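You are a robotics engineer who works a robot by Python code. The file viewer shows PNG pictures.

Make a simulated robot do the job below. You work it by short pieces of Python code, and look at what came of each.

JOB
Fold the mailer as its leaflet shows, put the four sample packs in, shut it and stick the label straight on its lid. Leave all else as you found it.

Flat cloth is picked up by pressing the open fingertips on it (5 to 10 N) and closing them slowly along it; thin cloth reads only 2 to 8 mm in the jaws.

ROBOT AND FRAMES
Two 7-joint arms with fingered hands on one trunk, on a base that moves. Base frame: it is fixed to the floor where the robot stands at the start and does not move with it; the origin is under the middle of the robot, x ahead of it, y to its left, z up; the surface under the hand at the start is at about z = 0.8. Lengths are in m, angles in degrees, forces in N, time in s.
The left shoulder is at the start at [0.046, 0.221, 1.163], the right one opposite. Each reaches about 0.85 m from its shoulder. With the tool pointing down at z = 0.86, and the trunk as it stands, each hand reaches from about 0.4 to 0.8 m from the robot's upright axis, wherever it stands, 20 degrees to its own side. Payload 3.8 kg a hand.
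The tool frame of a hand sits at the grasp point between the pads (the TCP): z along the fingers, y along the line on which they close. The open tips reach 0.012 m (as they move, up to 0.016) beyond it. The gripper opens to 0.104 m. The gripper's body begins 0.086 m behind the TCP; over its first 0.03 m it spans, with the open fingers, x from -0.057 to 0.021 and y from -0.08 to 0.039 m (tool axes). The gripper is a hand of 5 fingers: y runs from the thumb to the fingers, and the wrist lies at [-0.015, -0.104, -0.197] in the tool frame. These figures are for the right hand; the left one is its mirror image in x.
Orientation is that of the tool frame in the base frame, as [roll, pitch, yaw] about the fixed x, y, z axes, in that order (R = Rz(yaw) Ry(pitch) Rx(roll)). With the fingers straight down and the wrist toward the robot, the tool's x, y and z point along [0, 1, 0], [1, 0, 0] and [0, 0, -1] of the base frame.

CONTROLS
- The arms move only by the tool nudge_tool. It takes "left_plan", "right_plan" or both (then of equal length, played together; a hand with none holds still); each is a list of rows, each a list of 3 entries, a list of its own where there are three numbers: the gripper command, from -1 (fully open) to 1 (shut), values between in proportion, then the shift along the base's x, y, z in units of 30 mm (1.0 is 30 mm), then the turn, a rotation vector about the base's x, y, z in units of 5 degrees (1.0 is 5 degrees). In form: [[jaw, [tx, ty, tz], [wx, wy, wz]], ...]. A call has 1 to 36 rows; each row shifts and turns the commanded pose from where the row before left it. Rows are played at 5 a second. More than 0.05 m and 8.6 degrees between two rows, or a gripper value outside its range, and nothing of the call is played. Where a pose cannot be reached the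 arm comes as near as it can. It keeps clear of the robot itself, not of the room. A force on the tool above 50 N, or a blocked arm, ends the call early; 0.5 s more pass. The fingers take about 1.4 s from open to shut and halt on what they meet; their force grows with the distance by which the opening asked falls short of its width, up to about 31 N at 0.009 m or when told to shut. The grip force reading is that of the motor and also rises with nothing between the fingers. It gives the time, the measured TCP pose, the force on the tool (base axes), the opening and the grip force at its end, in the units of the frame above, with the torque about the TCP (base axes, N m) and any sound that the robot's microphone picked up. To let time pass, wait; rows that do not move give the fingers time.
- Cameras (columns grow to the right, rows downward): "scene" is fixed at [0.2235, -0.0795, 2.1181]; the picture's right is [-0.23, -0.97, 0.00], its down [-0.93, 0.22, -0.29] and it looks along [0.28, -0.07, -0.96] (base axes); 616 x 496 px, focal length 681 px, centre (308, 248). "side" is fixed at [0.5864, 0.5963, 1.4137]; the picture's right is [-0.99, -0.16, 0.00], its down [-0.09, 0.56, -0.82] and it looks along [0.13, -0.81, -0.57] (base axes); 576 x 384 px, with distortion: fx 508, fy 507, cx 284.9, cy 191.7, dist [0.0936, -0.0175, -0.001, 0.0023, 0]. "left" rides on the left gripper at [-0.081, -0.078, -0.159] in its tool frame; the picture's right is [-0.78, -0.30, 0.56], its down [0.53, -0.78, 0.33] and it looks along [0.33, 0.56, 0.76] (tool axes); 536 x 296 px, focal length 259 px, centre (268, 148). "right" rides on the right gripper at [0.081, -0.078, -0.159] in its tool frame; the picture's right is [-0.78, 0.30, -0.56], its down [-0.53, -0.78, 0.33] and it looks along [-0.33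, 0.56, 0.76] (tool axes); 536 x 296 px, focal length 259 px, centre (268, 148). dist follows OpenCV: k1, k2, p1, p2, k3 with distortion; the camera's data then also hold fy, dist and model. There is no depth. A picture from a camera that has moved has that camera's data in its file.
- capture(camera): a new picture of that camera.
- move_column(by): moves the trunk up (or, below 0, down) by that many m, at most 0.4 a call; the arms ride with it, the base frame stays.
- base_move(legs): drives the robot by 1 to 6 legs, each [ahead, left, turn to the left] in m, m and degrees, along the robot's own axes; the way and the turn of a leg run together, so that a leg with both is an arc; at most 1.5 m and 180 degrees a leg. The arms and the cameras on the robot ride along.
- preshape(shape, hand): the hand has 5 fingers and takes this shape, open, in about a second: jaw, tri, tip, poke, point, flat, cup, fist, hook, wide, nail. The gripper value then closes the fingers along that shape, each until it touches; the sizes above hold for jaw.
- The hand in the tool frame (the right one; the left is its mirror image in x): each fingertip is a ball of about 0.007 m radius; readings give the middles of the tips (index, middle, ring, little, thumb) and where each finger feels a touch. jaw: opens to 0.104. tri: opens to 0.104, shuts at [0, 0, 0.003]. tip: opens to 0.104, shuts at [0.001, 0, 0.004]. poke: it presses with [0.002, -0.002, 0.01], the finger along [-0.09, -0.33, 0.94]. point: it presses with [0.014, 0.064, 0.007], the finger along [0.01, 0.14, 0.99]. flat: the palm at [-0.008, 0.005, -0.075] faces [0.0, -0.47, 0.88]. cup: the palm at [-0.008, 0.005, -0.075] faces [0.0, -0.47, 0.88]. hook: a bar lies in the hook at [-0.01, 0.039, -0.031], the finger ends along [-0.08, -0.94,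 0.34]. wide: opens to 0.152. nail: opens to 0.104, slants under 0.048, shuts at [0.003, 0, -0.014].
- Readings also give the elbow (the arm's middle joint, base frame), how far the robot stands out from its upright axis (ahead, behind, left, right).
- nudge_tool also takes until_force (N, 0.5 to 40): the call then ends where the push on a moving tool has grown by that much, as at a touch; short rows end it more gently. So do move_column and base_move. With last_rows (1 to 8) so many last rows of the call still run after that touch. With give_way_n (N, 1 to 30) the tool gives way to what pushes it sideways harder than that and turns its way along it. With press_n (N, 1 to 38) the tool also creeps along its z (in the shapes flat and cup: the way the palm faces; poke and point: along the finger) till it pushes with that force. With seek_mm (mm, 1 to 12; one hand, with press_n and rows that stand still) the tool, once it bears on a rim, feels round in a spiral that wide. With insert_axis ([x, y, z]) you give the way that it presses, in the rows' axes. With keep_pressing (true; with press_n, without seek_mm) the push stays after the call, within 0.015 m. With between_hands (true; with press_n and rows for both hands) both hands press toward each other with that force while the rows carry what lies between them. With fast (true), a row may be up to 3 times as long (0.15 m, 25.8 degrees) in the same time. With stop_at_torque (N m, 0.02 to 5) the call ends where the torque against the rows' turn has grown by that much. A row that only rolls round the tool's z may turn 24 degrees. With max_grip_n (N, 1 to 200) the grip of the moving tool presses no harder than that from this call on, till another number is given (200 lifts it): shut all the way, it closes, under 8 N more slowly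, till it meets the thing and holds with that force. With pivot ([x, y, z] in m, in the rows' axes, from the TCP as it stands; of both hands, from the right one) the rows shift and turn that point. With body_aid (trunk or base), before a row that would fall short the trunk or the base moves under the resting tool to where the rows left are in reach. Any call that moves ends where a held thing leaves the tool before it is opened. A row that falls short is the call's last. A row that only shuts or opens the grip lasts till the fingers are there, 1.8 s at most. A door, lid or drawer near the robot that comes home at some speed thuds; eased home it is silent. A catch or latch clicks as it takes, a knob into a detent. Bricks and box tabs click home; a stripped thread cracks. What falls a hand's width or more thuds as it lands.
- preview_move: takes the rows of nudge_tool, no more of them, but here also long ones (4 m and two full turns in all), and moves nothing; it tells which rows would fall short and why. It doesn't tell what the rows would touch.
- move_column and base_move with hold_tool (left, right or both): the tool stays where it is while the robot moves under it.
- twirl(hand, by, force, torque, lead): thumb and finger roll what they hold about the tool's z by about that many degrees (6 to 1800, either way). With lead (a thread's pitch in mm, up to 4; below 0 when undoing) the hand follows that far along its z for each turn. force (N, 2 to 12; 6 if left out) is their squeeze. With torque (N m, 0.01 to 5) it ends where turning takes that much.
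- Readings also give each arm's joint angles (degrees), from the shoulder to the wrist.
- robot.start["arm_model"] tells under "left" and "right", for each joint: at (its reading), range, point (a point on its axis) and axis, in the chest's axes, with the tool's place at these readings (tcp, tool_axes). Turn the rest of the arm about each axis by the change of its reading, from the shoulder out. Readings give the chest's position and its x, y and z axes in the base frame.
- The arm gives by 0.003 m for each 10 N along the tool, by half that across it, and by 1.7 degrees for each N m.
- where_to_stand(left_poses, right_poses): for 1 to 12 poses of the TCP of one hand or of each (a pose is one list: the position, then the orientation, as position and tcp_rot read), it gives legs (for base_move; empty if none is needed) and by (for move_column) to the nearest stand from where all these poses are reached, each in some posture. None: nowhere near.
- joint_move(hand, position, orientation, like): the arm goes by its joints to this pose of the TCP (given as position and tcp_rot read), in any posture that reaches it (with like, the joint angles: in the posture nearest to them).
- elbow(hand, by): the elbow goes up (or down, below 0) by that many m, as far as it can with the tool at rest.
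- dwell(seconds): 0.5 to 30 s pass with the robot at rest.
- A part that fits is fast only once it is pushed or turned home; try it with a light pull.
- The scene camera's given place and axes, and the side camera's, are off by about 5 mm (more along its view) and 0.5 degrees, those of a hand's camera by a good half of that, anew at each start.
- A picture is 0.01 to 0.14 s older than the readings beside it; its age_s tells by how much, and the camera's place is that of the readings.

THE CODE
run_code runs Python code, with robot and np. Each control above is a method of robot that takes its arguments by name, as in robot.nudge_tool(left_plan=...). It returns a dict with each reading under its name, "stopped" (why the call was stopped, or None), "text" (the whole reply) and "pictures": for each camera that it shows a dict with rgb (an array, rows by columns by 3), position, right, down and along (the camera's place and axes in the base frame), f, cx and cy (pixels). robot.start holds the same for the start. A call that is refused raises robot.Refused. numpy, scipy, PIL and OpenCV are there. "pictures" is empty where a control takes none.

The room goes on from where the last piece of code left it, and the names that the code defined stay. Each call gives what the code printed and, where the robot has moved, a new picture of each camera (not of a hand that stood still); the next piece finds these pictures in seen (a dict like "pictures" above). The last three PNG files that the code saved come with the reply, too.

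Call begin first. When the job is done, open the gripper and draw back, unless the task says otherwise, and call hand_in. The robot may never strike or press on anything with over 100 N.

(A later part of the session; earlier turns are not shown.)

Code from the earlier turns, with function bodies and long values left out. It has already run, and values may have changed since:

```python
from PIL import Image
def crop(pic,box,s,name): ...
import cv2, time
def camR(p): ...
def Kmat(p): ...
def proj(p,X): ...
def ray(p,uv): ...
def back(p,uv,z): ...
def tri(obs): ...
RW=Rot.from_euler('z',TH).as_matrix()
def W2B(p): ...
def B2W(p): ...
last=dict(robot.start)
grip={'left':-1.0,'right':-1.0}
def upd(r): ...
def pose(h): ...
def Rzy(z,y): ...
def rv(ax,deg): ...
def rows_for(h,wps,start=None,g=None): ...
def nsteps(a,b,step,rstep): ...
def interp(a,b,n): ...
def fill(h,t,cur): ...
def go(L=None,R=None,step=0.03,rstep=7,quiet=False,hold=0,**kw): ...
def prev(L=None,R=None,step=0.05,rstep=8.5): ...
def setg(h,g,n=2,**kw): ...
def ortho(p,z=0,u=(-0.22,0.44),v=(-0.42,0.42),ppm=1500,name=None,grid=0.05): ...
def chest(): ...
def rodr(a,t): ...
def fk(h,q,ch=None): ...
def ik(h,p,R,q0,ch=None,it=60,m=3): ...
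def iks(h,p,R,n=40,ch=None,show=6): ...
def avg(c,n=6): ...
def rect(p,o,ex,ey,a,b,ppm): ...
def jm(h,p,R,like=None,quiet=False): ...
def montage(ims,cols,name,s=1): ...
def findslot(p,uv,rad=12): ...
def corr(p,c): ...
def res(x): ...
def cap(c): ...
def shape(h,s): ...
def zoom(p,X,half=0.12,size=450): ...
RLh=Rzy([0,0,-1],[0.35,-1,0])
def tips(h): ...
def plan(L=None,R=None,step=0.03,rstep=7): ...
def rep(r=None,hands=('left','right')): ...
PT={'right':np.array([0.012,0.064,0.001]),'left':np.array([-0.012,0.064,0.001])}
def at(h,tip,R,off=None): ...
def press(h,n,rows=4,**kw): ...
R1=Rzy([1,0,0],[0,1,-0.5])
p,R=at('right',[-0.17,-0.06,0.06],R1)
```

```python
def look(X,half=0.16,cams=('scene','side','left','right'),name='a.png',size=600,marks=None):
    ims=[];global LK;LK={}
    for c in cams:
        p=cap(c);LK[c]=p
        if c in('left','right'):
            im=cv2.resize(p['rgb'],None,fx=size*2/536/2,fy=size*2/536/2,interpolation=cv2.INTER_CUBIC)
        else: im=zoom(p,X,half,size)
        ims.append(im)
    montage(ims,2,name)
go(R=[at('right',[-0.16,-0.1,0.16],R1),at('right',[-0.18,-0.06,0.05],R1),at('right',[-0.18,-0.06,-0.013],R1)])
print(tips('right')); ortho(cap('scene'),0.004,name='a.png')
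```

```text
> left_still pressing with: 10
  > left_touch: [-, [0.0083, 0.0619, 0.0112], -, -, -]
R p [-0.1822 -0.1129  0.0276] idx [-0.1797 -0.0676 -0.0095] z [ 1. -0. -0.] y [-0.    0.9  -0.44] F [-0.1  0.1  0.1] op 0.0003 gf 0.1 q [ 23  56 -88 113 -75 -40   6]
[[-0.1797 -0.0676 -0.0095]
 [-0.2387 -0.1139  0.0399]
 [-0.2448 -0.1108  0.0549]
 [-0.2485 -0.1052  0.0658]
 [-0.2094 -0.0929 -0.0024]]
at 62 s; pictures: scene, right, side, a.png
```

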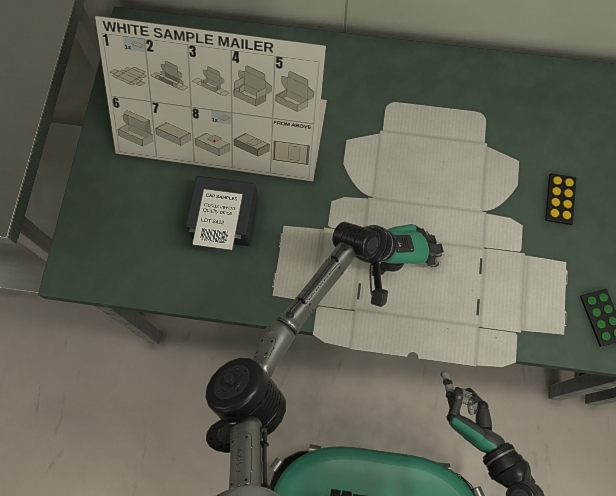

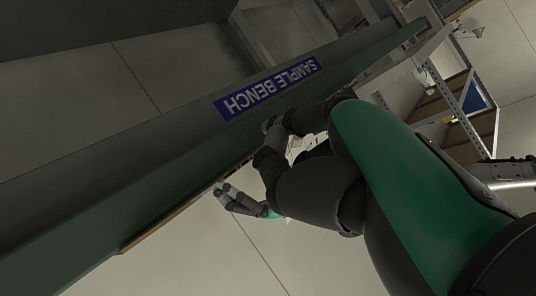

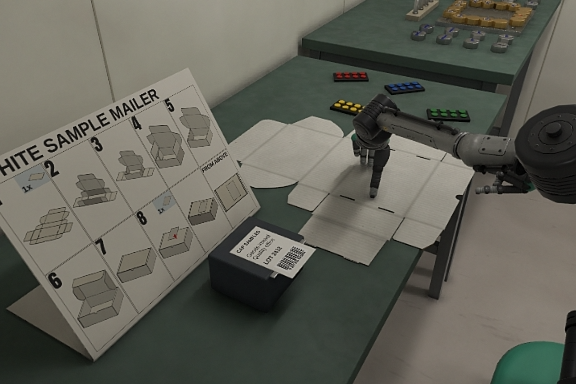

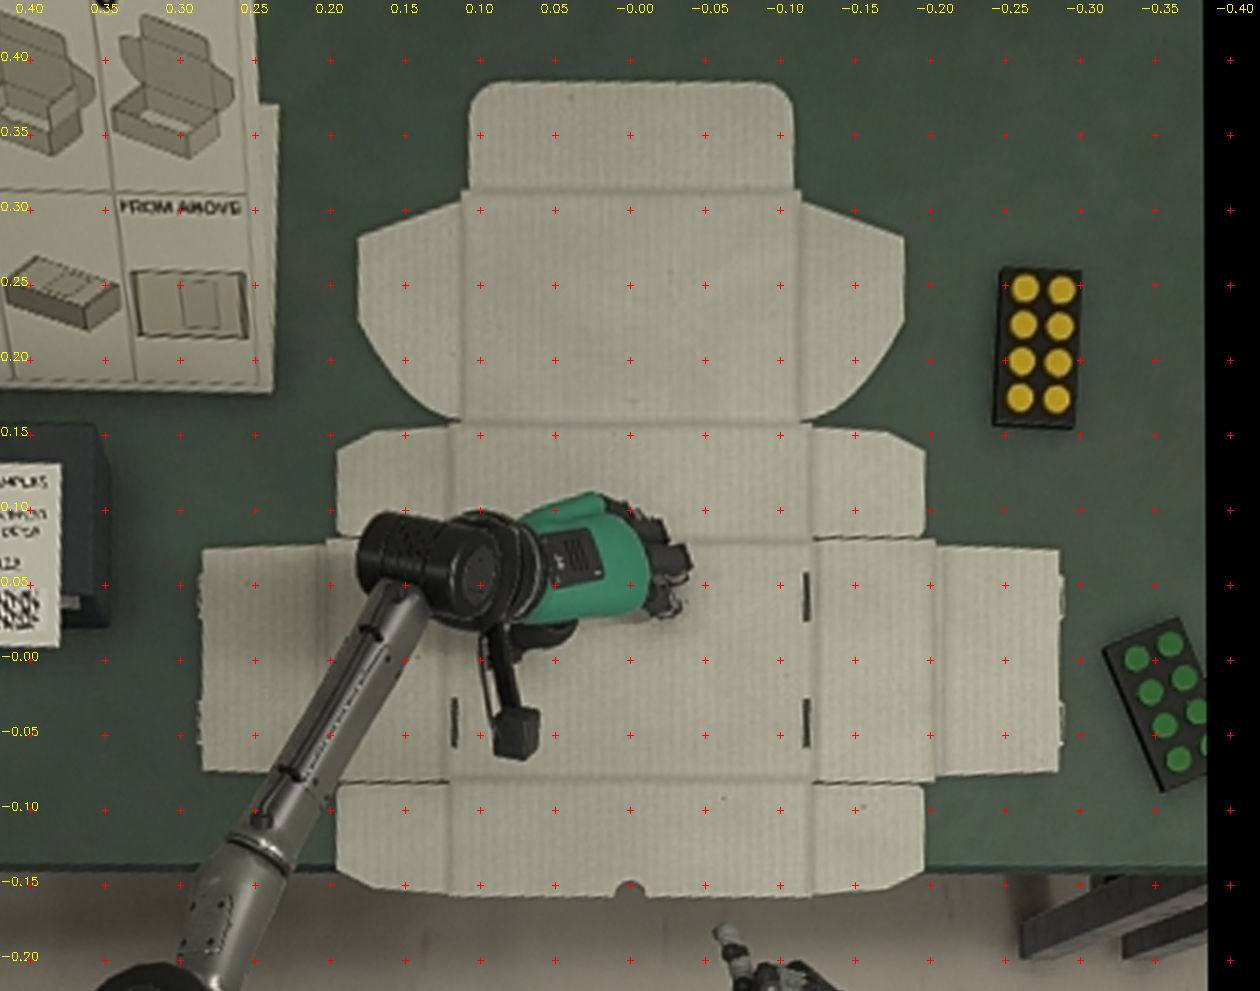

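```python
def at(h,tip,R,f=0): return (np.array(tip,float)-R@np.array(last[h+'_fingertips'][f]),R)
def arcF(a,r=0.066,v=-0.06,off=0.0085):
    a=np.radians(a); return np.array([-0.08-r*np.cos(a)-off*np.sin(a),v,0.003+r*np.sin(a)-off*np.cos(a)])
go(R=[at('right',[-0.175,-0.06,-0.012],R1),at('right',[-0.149,-0.06,-0.012],R1)],step=0.01,until_force=3)
go(R=[at('right',arcF(a,0.069-0.005*min(1,max(0,a-10)/20)),R1) for a in range(0,46,5)],hold=3)
```

```text
> left_still pressing with: 10
  > left_touch: [-, [0.0091, 0.0623, 0.0121], -, -, -]
R p [-0.1502 -0.104   0.0241] idx [-0.1478 -0.0588 -0.013 ] z [ 1. -0. -0.] y [-0.    0.9  -0.44] F [0.3 0.8 0.2] op 0.0003 gf 0.0 q [ 26  52 -86 109 -72 -37   5]
  > left_still pressing with: 10
  > left_touch: [-, [0.0072, 0.0636, 0.0114], -, -, [-0.0027, -0.0642, 0.0072]]
  > right_touch: [[0.0084, 0.0603, 0.0013], -, -, -, -]
R p [-0.1353 -0.1041  0.0782] idx [-0.1352 -0.0552  0.0378] z [ 1.    0.01 -0.01] y [-0.01  0.89 -0.46] Fm [-4.  -1.3 -3.3] op 0.0003 gf 0.0 q [ 30  57 -83 119 -58 -35  -7]
at 69 s; pictures: scene, right, left, side
```

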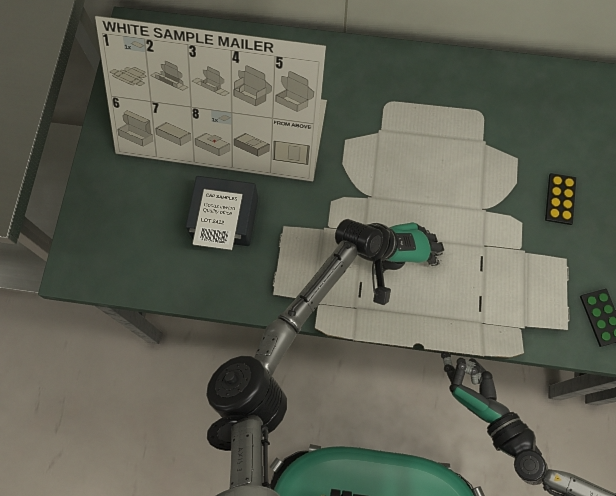

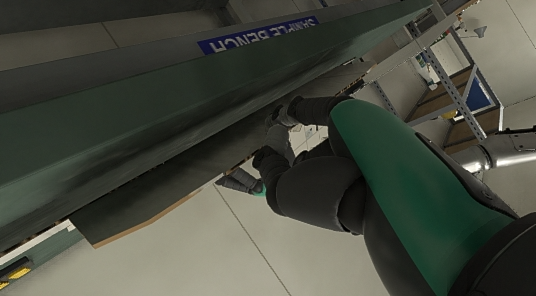

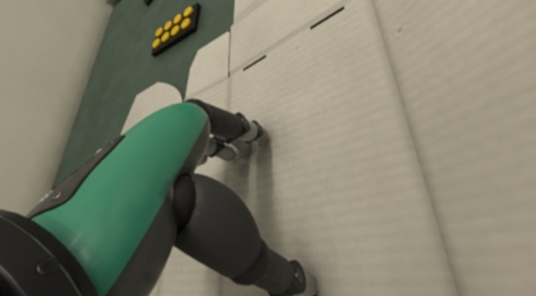

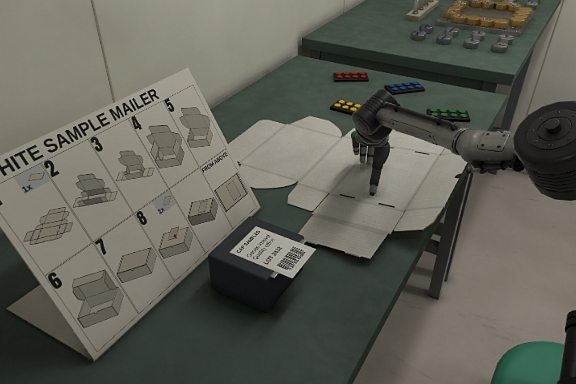

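```python
r=upd(robot.dwell(seconds=1)); rep(r); print(tips('left'))
Image.fromarray(zoom(cap('side'),[0,0,0.02],0.25,1100)).save('a.png')
```

```text
> left_still pressing with: 10
  > left_touch: [-, [0.0061, 0.0599, 0.0127], -, -, [-0.0035, -0.0631, 0.0079]]
  > right_touch: [[0.009, 0.0598, 0.0022], -, -, -, -]
L p [0.0195 0.0299 0.019 ] idx [ 0.0322 -0.0271  0.0158] z [ 0. -0. -1.] y [ 0.33 -0.94  0.  ] Fm [ 0.6  1.8 10. ] op 0.0964 gf 0.2 q [ 56  17 -61  53  82 -55 -53]
R p [-0.1329 -0.1043  0.0781] idx [-0.133  -0.0552  0.0365] z [ 1.  0. -0.] y [-0.    0.89 -0.46] Fm [-1.4 -1.9 -3.6] op 0.096 gf 0.2 q [ 30  57 -83 119 -58 -36  -7]
[[ 0.0322 -0.0271  0.0158]
 [ 0.0491 -0.0216  0.0155]
 [ 0.0663 -0.0167  0.0195]
 [ 0.0791 -0.0096  0.0379]
 [ 0.0001  0.0836  0.0164]]
at 72 s; pictures: scene, right, side, a.png
```

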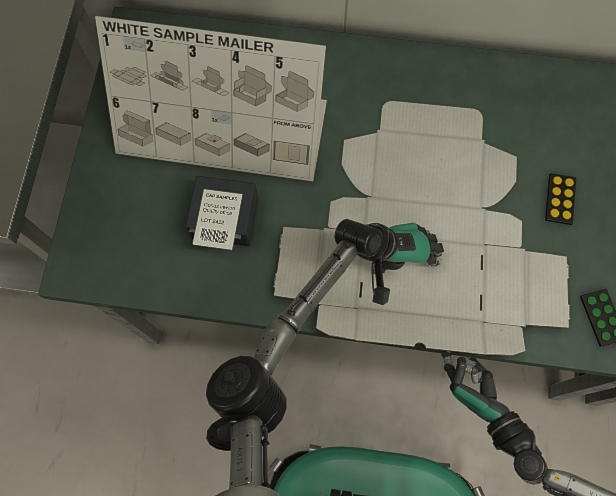

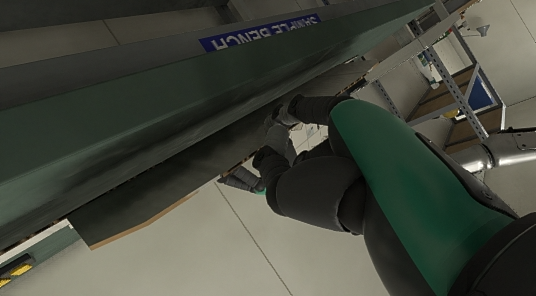

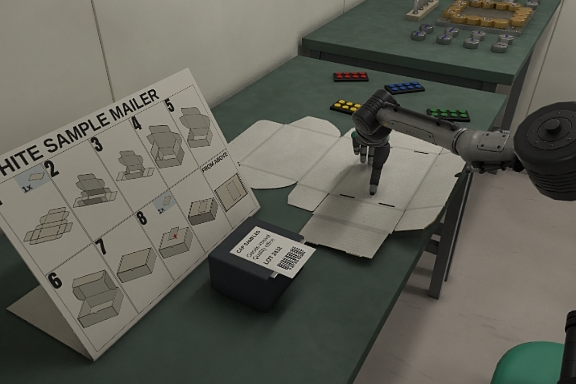

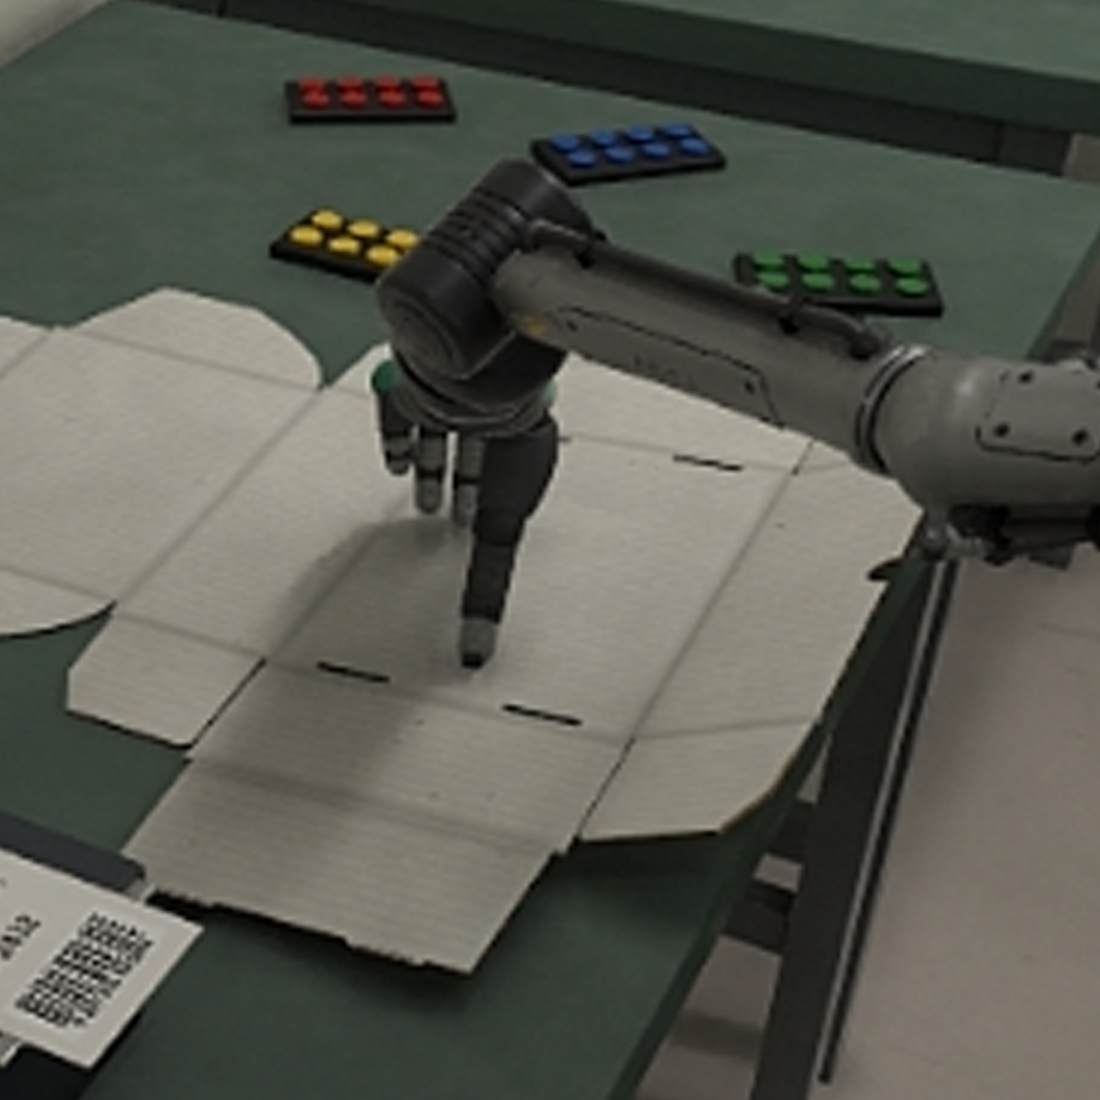

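```python
press('left',22,rows=6)
OFF=np.array([0.0125,0.062,0.002])
def ato(tip,R,off=None): return (np.array(tip,float)-R@(OFF if off is None else np.array(off)),R)
go(R=[ato(arcF(a,0.064),R1) for a in range(50,71,5)],hold=3)
go(R=[ato(arcF(a,0.064),R1) for a in range(75,91,5)],hold=3)
a=zoom(cap('side'),[0,0,0.02],0.2,700)
go(R=[ato(arcF(a,0.064,off=0.012),R1) for a in range(85,30,-10)],hold=3)
montage([a,zoom(cap('side'),[0,0,0.02],0.2,700)],2,'a.png')
```

```text
> left_still pressing with: 22
  > left_touch: [-, [0.0075, 0.062, 0.0112], -, -, [-0.0031, -0.0627, 0.0079]]
  > right_touch: [[0.0111, 0.0615, 0.0034], -, -, -, -]
L p [0.0195 0.0291 0.0135] idx [ 0.032  -0.0279  0.0114] z [ 0.01 -0.02 -1.  ] y [ 0.33 -0.94  0.02] Fm [-0.2  4.3 17.7] op 0.0962 gf 0.0 q [ 55  17 -60  52  83 -54 -55]
  > left_still pressing with: 22
  > left_touch: [-, [0.0078, 0.0635, 0.0115], -, -, [-0.0047, -0.0635, 0.0079]]
  > right_touch: [[0.0115, 0.0609, 0.0047], -, -, -, -]
R p [-0.1147 -0.109   0.0982] idx [-0.1147 -0.0589  0.0593] z [1. 0. 0.] y [-0.    0.9  -0.44] Fm [-2.1  0.1 -3.4] op 0.0002 gf 0.1 q [ 34  58 -83 119 -54 -34  -6]
  > left_still pressing with: 22
  > left_touch: [-, [0.0077, 0.0634, 0.0108], -, -, [-0.0049, -0.0655, 0.0064]]
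  > right_touch: [[0.011, 0.0649, 0.0047], -, -, -, -]
R p [-0.0905 -0.109   0.1064] idx [-0.0904 -0.0589  0.0676] z [1. 0. 0.] y [-0.    0.9  -0.44] Fm [-3.8  1.2 -0.4] op 0.096 gf 0.0 q [ 37  57 -82 117 -50 -31  -8]
  > left_still pressing with: 22
  > left_touch: [-, [0.0082, 0.0616, 0.0107], -, -, [-0.004, -0.0649, 0.0068]]
R p [-0.1377 -0.1112  0.0684] idx [-0.1376 -0.0605  0.0286] z [ 1.   -0.01 -0.  ] y [ 0.01  0.89 -0.45] Fm [-0.1  0.1 -0. ] op 0.096 gf 0.1 q [ 28  57 -84 117 -61 -36  -3]
at 83 s; pictures: scene, right, left, side, a.png
```

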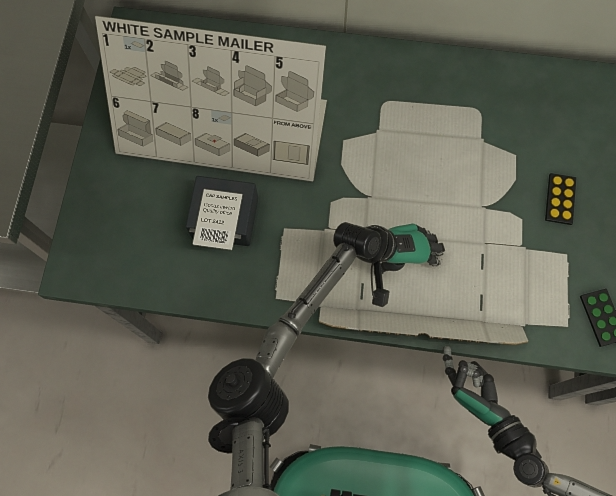

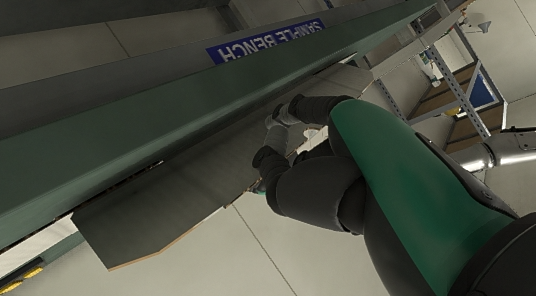

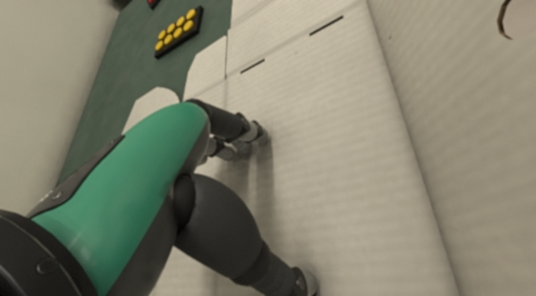

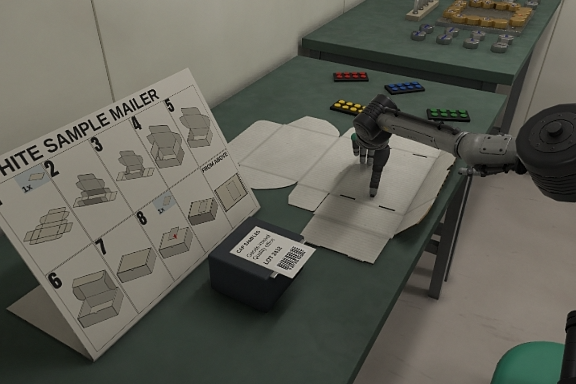

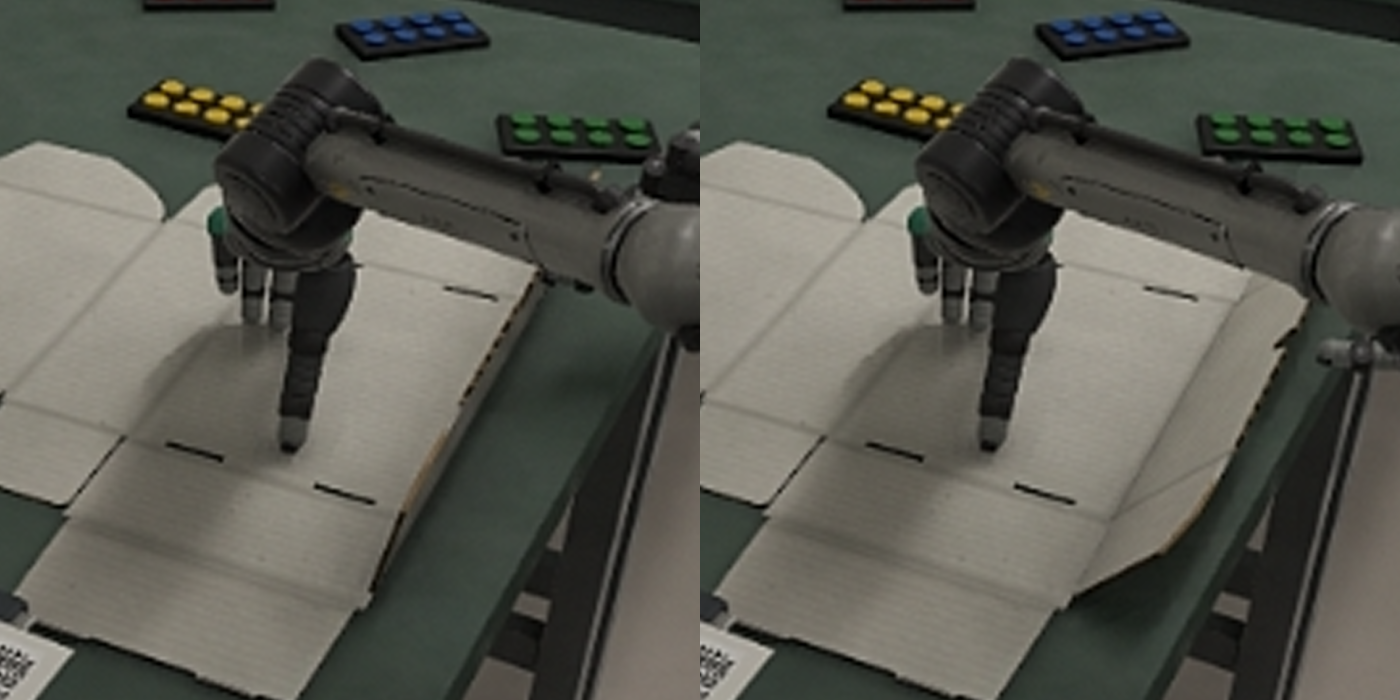

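```python
def mir(pl): return [(a,-b) for a,b in pl]
ear=[(0.082,0.1215),(0.082,0.193),(0.085,0.1955),(0.140,0.1955),(0.1515,0.172),(0.155,0.1215)]
fear=[(-a-0.001,b) for a,b in ear]
dust=[(0.304,0.1125),(0.2815,0.181),(0.226,0.181),(0.205,0.171),(0.185,0.156),(0.169,0.138),(0.160,0.118),(0.159,0.1125)]
so=[(0.080,0.1245),(0.080,0.2025),(-0.081,0.2025),(-0.081,0.1245)]
ss=[(0.075,0.2025),(0.075,0.2095),(-0.076,0.2095),(-0.076,0.2025)]
si=[(0.075,0.2095),(0.0735,0.285),(-0.074,0.285),(-0.076,0.2095)]
# name: parent, hinge point, hinge axis (positive angle folds up), outline
PAN={'base':(None,None,None,[(-0.08,0.1245),(0.079,0.1245),(0.079,-0.1245),(-0.08,-0.1245)]),
'F':('base',(-0.08,0),(0,1,0),[(-0.08,0.1215),(-0.1575,0.1215),(-0.1575,-0.1215),(-0.08,-0.1215)]),
'B':('base',(0.079,0),(0,-1,0),[(0.079,0.1215),(0.157,0.1215),(0.157,-0.1215),(0.079,-0.1215)]),
'FL':('F',(0,0.1215),(1,0,0),fear),'FR':('F',(0,-0.1215),(-1,0,0),mir(fear)),
'BL':('B',(0,0.1215),(1,0,0),ear),'BR':('B',(0,-0.1215),(-1,0,0),mir(ear)),
'lid':('B',(0.157,0),(0,-1,0),[(0.157,0.1125),(0.3125,0.1125),(0.3125,-0.1125),(0.157,-0.1125)]),
'DL':('lid',(0,0.1125),(1,0,0),dust),'DR':('lid',(0,-0.1125),(-1,0,0),mir(dust)),
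'T':('lid',(0.3125,0),(0,-1,0),[(0.3125,0.1075),(0.365,0.1075),(0.379,0.102),(0.385,0.088),(0.385,-0.088),(0.379,-0.102),(0.365,-0.1075),(0.3125,-0.1075)]),
'SL':('base',(0,0.1245),(1,0,0),so),'SR':('base',(0,-0.1245),(-1,0,0),mir(so)),
'sL':('SL',(0,0.2025),(1,0,0),ss),'sR':('SR',(0,-0.2025),(-1,0,0),mir(ss)),
'IL':('sL',(0,0.2095),(1,0,0),si),'IR':('sR',(0,-0.2095),(-1,0,0),mir(si))}
M={k:0.0 for k in PAN if k!='base'}; M.update(u=0,v=0,yaw=0,z=0,pitch=0,roll=0)
def frames(m):
    Fr={}
    for k,(par,hp,ax,pl) in PAN.items():
        if par is None: Fr[k]=(rv([0,0,1],m['yaw'])@rv([0,1,0],m['pitch'])@rv([1,0,0],m['roll']),np.array([m['u'],m['v'],0.003+m['z']]))
        else:
            R,t=Fr[par]; Ri=rodr(ax,np.radians(m[k])); h=np.array([hp[0],hp[1],0]); Fr[k]=(R@Ri,t+R@(h-Ri@h))
    return Fr
def pp(k,a,b,c=0,**kw):
    R,t=frames({**M,**kw})[k]; return R@np.array([a,b,c])+t
def polys(m):
    Fr=frames(m); return {k:np.c_[np.array(PAN[k][3]),np.zeros(len(PAN[k][3]))]@Fr[k][0].T+Fr[k][1] for k in PAN}
def samp(P,d=0.006):
    X=[];T=[]
    for a,b in zip(P,np.roll(P,-1,0)):
        n=max(1,int(round(np.linalg.norm(b-a)/d))); s=(np.arange(n)+0.5)/n; X.append(a+s[:,None]*(b-a)); T.append(np.tile((b-a)/np.linalg.norm(b-a),(n,1)))
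    return np.vstack(X),np.vstack(T)
SAMP={k:samp(np.c_[np.array(PAN[k][3]),np.zeros(len(PAN[k][3]))]) for k in PAN}
from scipy.ndimage import map_coordinates,gaussian_filter
from scipy.optimize import minimize
def grads(p,s):
    g=np.log(cv2.cvtColor(p['rgb'],cv2.COLOR_RGB2GRAY).astype(np.float32)+15)
    return gaussian_filter(g,s,order=(0,1))*s,gaussian_filter(g,s,order=(1,0))*s
def score(m,G,keys):
    Fr=frames(m); X=np.vstack([SAMP[k][0]@Fr[k][0].T+Fr[k][1] for k in keys]); T=np.vstack([SAMP[k][1]@Fr[k][0].T for k in keys]); tot=0
    for p,(gx,gy) in G:
        a=proj(p,W2B(X));b=proj(p,W2B(X+0.001*T))-a; b/=np.linalg.norm(b,axis=1,keepdims=True)+1e-9
        c=[a[:,1]-0.5,a[:,0]-0.5]; x=map_coordinates(gx,c,order=1);y=map_coordinates(gy,c,order=1)
        tot+=np.sum(np.sqrt(np.clip(np.abs(x*b[:,1]-y*b[:,0])-np.abs(x*b[:,0]+y*b[:,1]),0,None)+0.002))
    return tot
def shots(cams=('scene','side')):
    global LK; LK={c:cap(c) for c in cams}; return LK
def fit(par,keys=None,cams=None,sig=(2.0,0.8)):
    keys=keys or list(PAN); sc=np.array([0.003 if k in('u','v','z') else 1.0 if k in('yaw','pitch','roll') else 3.0 for k in par])
    for s in sig:
        G=[(LK[c],grads(LK[c],s)) for c in (cams or LK)]; x0=np.array([M[k] for k in par])/sc
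        r=minimize(lambda x:-score({**M,**dict(zip(par,x*sc))},G,keys),x0,method='Nelder-Mead',options=dict(initial_simplex=np.vstack([x0,x0+np.eye(len(par))*s/2]),xatol=0.02,fatol=0.01))
        M.update(zip(par,map(float,r.x*sc)))
    print({k:round(M[k],4 if k in('u','v','z') else 1) for k in par})
def scan(k,lo,hi,keys=None,cams=None):
    G=[(LK[c],grads(LK[c],1.0)) for c in (cams or LK)]; A=np.arange(lo,hi+0.1,1.0)
    s=[score({**M,k:a},G,keys or [k]) for a in A]; M[k]=float(A[np.argmax(s)]); print(k,M[k])
def over(p,X=None,half=0.25,size=750,draw=True,pts=None):
    if X is None:
        s=size/p['rgb'].shape[1]; o=np.zeros(2); im=cv2.resize(p['rgb'],None,fx=s,fy=s,interpolation=cv2.INTER_CUBIC)
    else:
        im=zoom(p,X,half,size); uv=proj(p,W2B(X))[0]; d=(W2B(X)-p['position'])@p['along']; s=size/(2*half*p['f']/d); o=size/2+0.5-s*uv
    im=np.clip(im*min(2.0,215/np.percentile(im,98)),0,255).astype(np.uint8)
    if draw:
        for k,P in polys(M).items():
            for q in proj(p,W2B(np.r_[samp(P,0.005)[0],P]))*s+o:
                if abs(q).max()<3000: cv2.circle(im,(int(q[0]),int(q[1])),1 if size>600 else 0,(255,0,0),-1)
    if pts is not None:
        for q in proj(p,W2B(np.array(pts)))*s+o: cv2.drawMarker(im,(int(q[0]),int(q[1])),(0,255,255),0,9,1)
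    return im
def show(X=None,half=0.25,draw=True,name='a.png',size=750,pts=None):
    X=np.array([M['u']+0.03,M['v'],0.04]) if X is None else np.array(X)
    montage([over(LK[c],X if c in('scene','side') else None,half,size,draw,pts) for c in LK],2,name)
shots(); fit(['u','v','yaw'],[k for k in PAN if k[0]!='F']); scan('F',20,120,['F','FL','FR']); show(half=0.32)
```

```text
{'u': 0.0078, 'v': -0.0026, 'yaw': 2.1}
F 48.0
at 85 s; pictures: a.png
```

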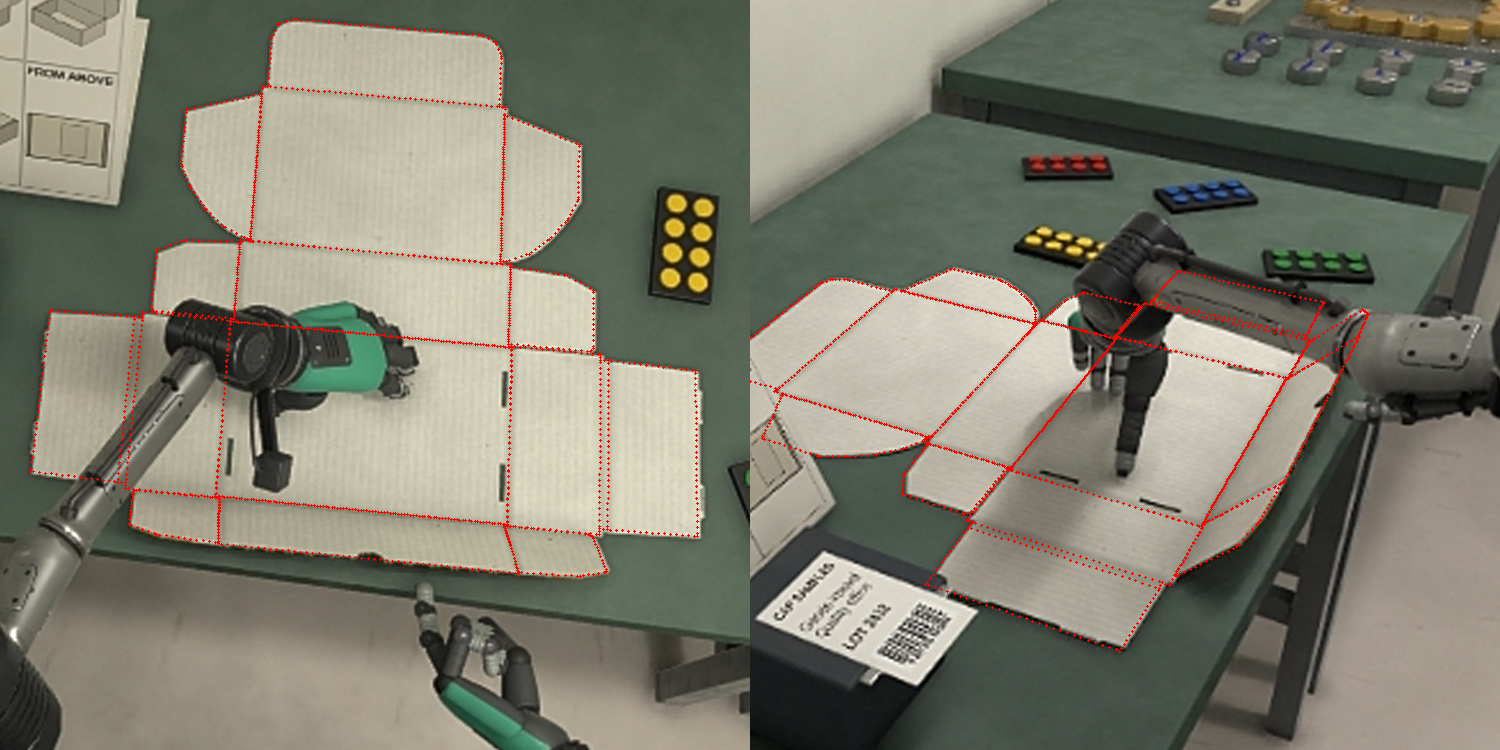

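```python
def aF(a,r=0.062,v=-0.035,off=0.0085): return pp('F',-0.08-r,v,-off,F=a)
def RF(a): return rv([0,1,0],np.clip((a-70)*0.4,0,30))@R1
go(R=[ato(aF(44),R1)]+[ato(aF(a),RF(a)) for a in range(50,126,5)],hold=3)
shots(); fit(['u','v','yaw'],[k for k in PAN if k[0]!='F']); scan('F',90,150,['F','FL','FR']); show(half=0.2,name='a.png')
go(R=[ato(aF(a),RF(a)) for a in range(120,64,-5)],hold=3)
shots(); fit(['u','v','yaw'],[k for k in PAN if k[0]!='F']); scan('F',50,120,['F','FL','FR']); show(half=0.2,name='b.png')
```

```text
> left_still pressing with: 22
  > left_touch: [-, [0.0081, 0.0612, 0.0117], -, -, [-0.0038, -0.0644, 0.0073]]
  > right_touch: [[0.018, 0.0664, 0.0048], -, -, -, -]
R p [-0.0331 -0.0877  0.0975] idx [-0.0481 -0.0373  0.0612] z [ 0.93  0.01 -0.38] y [-0.18  0.89 -0.41] Fm [-4.4  0.7  0.6] op 0.096 gf 0.1 q [ 65  50 -96 109  12 -26 -34]
{'u': 0.0073, 'v': -0.0044, 'yaw': 2.3}
F 121.0
  > left_still pressing with: 22
  > left_touch: [-, [0.0085, 0.0617, 0.0117], -, -, [-0.0042, -0.0636, 0.0075]]
R p [-0.1035 -0.094   0.0925] idx [-0.1027 -0.0444  0.0516] z [ 1. -0.  0.] y [ 0.    0.89 -0.45] Fm [ 0.1  0.2 -0. ] op 0.0 gf 0.1 q [ 32  54 -80 117 -51 -33 -11]
{'u': 0.0074, 'v': -0.0029, 'yaw': 2.0}
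F 85.0
at 96 s; pictures: scene, right, side, a.png, b.png
```

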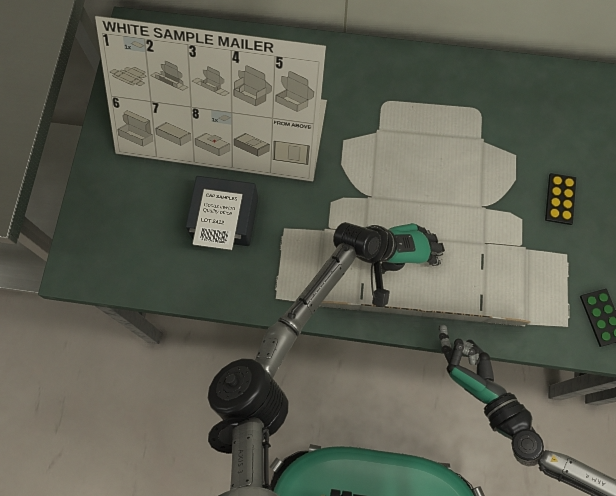

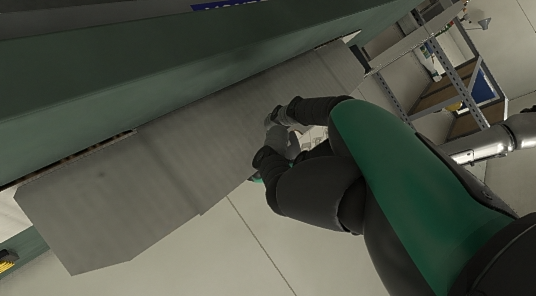

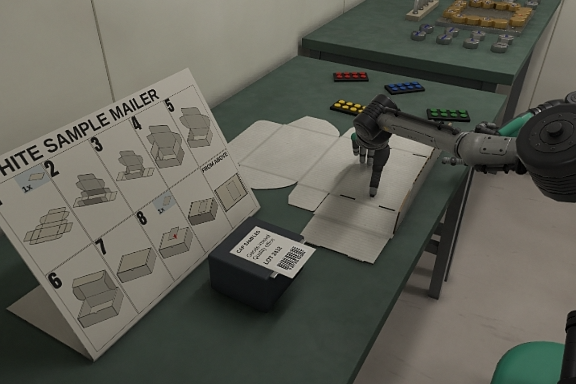

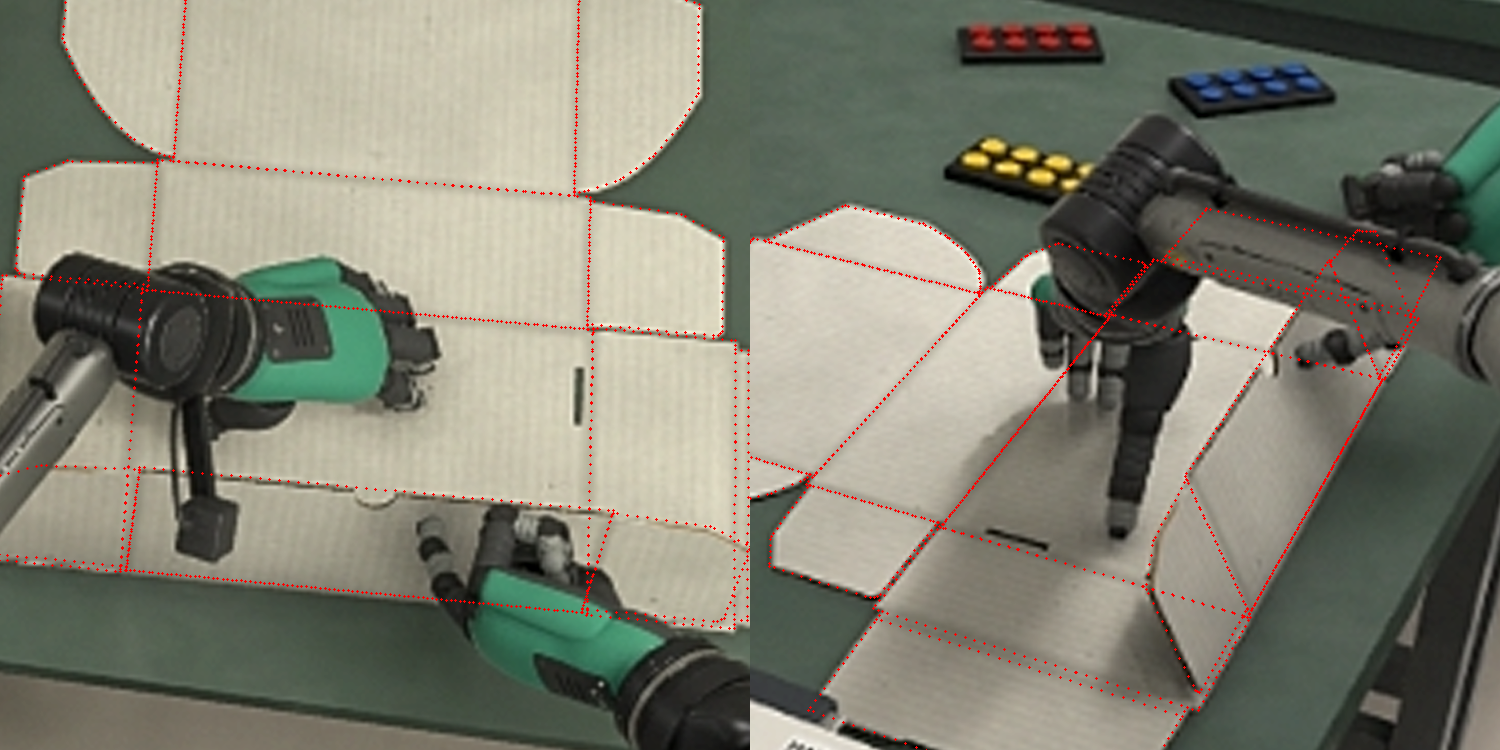

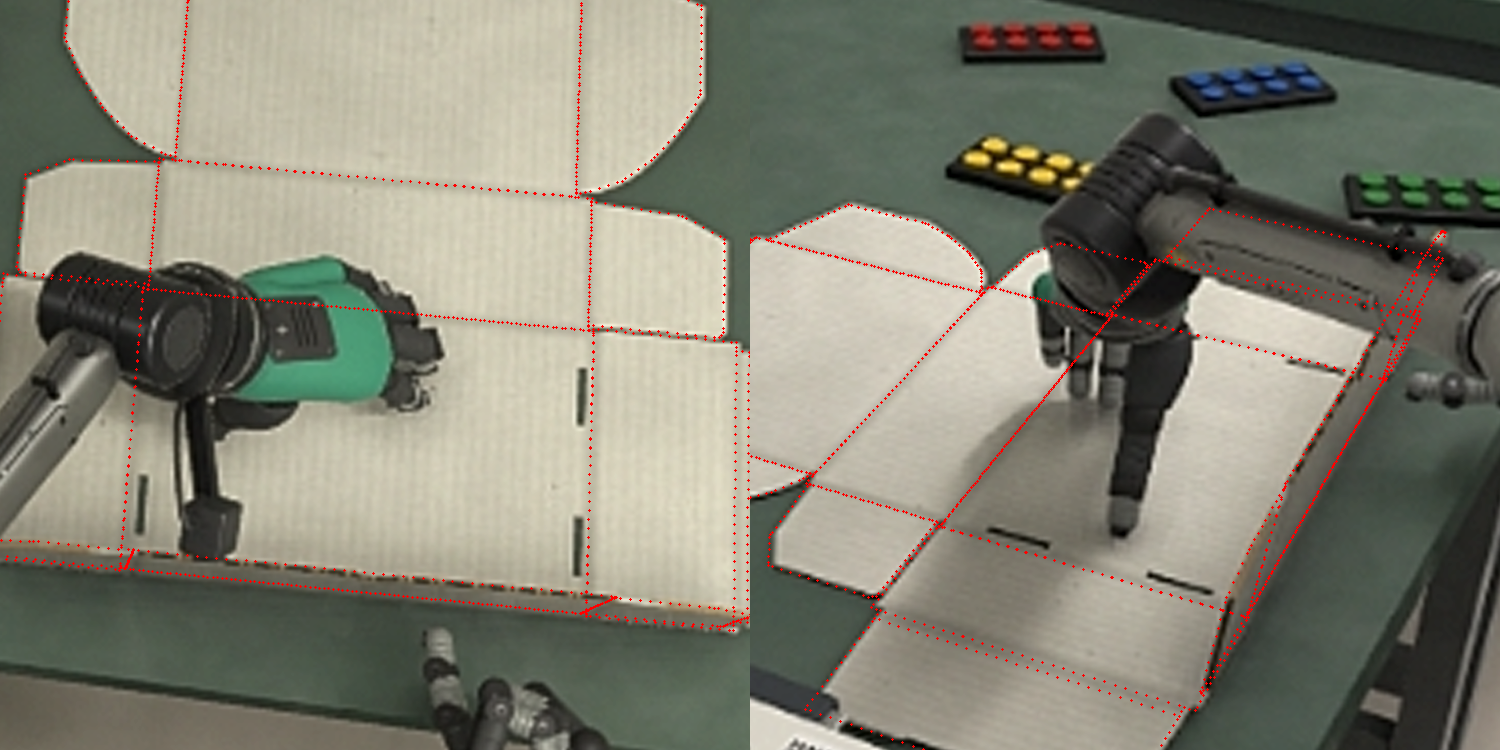

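```python
go(R=[ato(aF(a),RF(a)) for a in range(75,131,5)],hold=3)
go(R=[ato(aF(a),RF(a)) for a in range(125,64,-5)],hold=3,quiet=True)
shots(); fit(['u','v','yaw'],[k for k in PAN if k[0]!='F']); scan('F',50,120,['F','FL','FR'])
upd(robot.dwell(seconds=15))
shots(); scan('F',50,120,['F','FL','FR']); show(half=0.2,name='b.png')
```

```text
> left_still pressing with: 22
  > left_touch: [-, [0.0078, 0.0622, 0.0117], -, -, [-0.0043, -0.0642, 0.0074]]
  > right_touch: [[0.0182, 0.0676, 0.0052], -, -, -, -]
R p [-0.0249 -0.0895  0.0929] idx [-0.0417 -0.0396  0.0557] z [ 0.91  0.   -0.41] y [-0.18  0.89 -0.41] Fm [-4.2 -0.8  1.1] op 0.0 gf 0.0 q [ 67  49 -98 107  17 -25 -37]
{'u': 0.0073, 'v': -0.0027, 'yaw': 2.0}
F 91.0
F 91.0
at 119 s; pictures: scene, side, b.png
```

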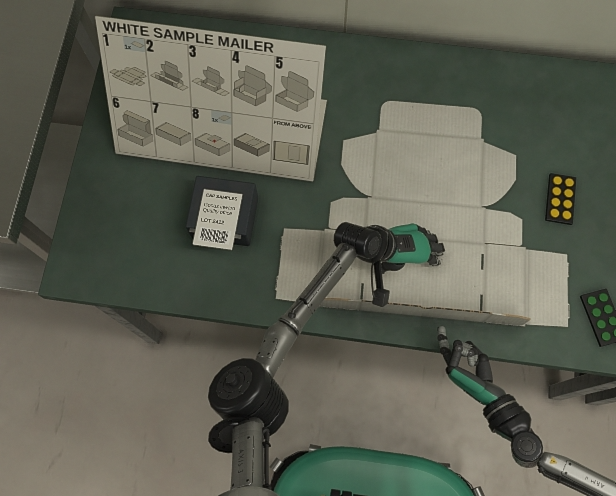

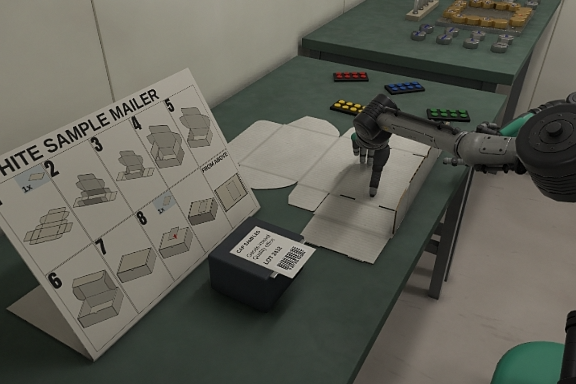

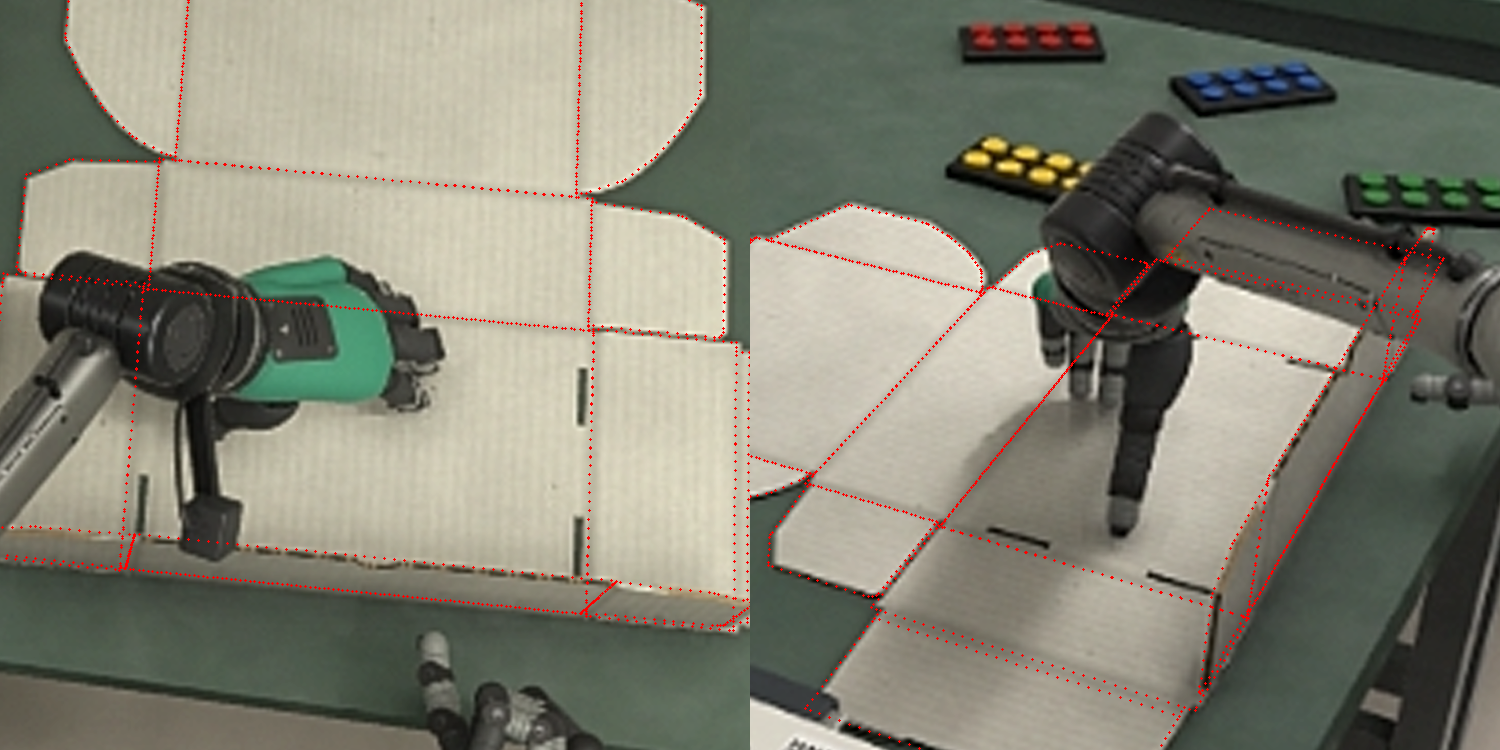

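```python
go(R=pose('right')[0]+[-0.06,-0.14,0.08],quiet=True)
press('left',9,rows=5)
p,R=pose('left'); c=np.array([M['u'],M['v'],0]); Q=rv([0,0,1],-M['yaw'])
go(L=(Q@(p-c)+[-0.043,0.0,0],Q@R),step=0.006,press_n=9,hold=2)
M.update(u=-0.043,v=0,yaw=0); shots(); fit(['u','v','yaw'],sig=(4,2,0.8)); show(half=0.32)
```

```text
> left_still pressing with: 9
  > left_touch: [-, [0.0085, 0.0629, 0.0122], -, -, [-0.001, -0.0555, 0.0094]]
L p [0.0201 0.029  0.0138] idx [ 0.0331 -0.0279  0.0117] z [ 0.01 -0.02 -1.  ] y [ 0.34 -0.94  0.02] Fm [ 2.1 -0.8 13. ] op 0.0963 gf 0.0 q [ 55  17 -60  52  82 -54 -54]
  > left_touch: [-, [0.009, 0.0635, 0.0104], -, -, [0.0001, -0.0598, 0.0089]]
L p [-0.0292  0.0305  0.0137] idx [-0.0176 -0.0281  0.0116] z [ 0.01 -0.02 -1.  ] y [ 0.31 -0.95  0.02] Fm [2.9 0.4 8.1] op 0.0988 gf 0.1 q [ 50  26 -61  70  79 -53 -46]
{'u': -0.056, 'v': 0.0035, 'yaw': -0.1}
at 127 s; pictures: scene, right, left, side, a.png
```

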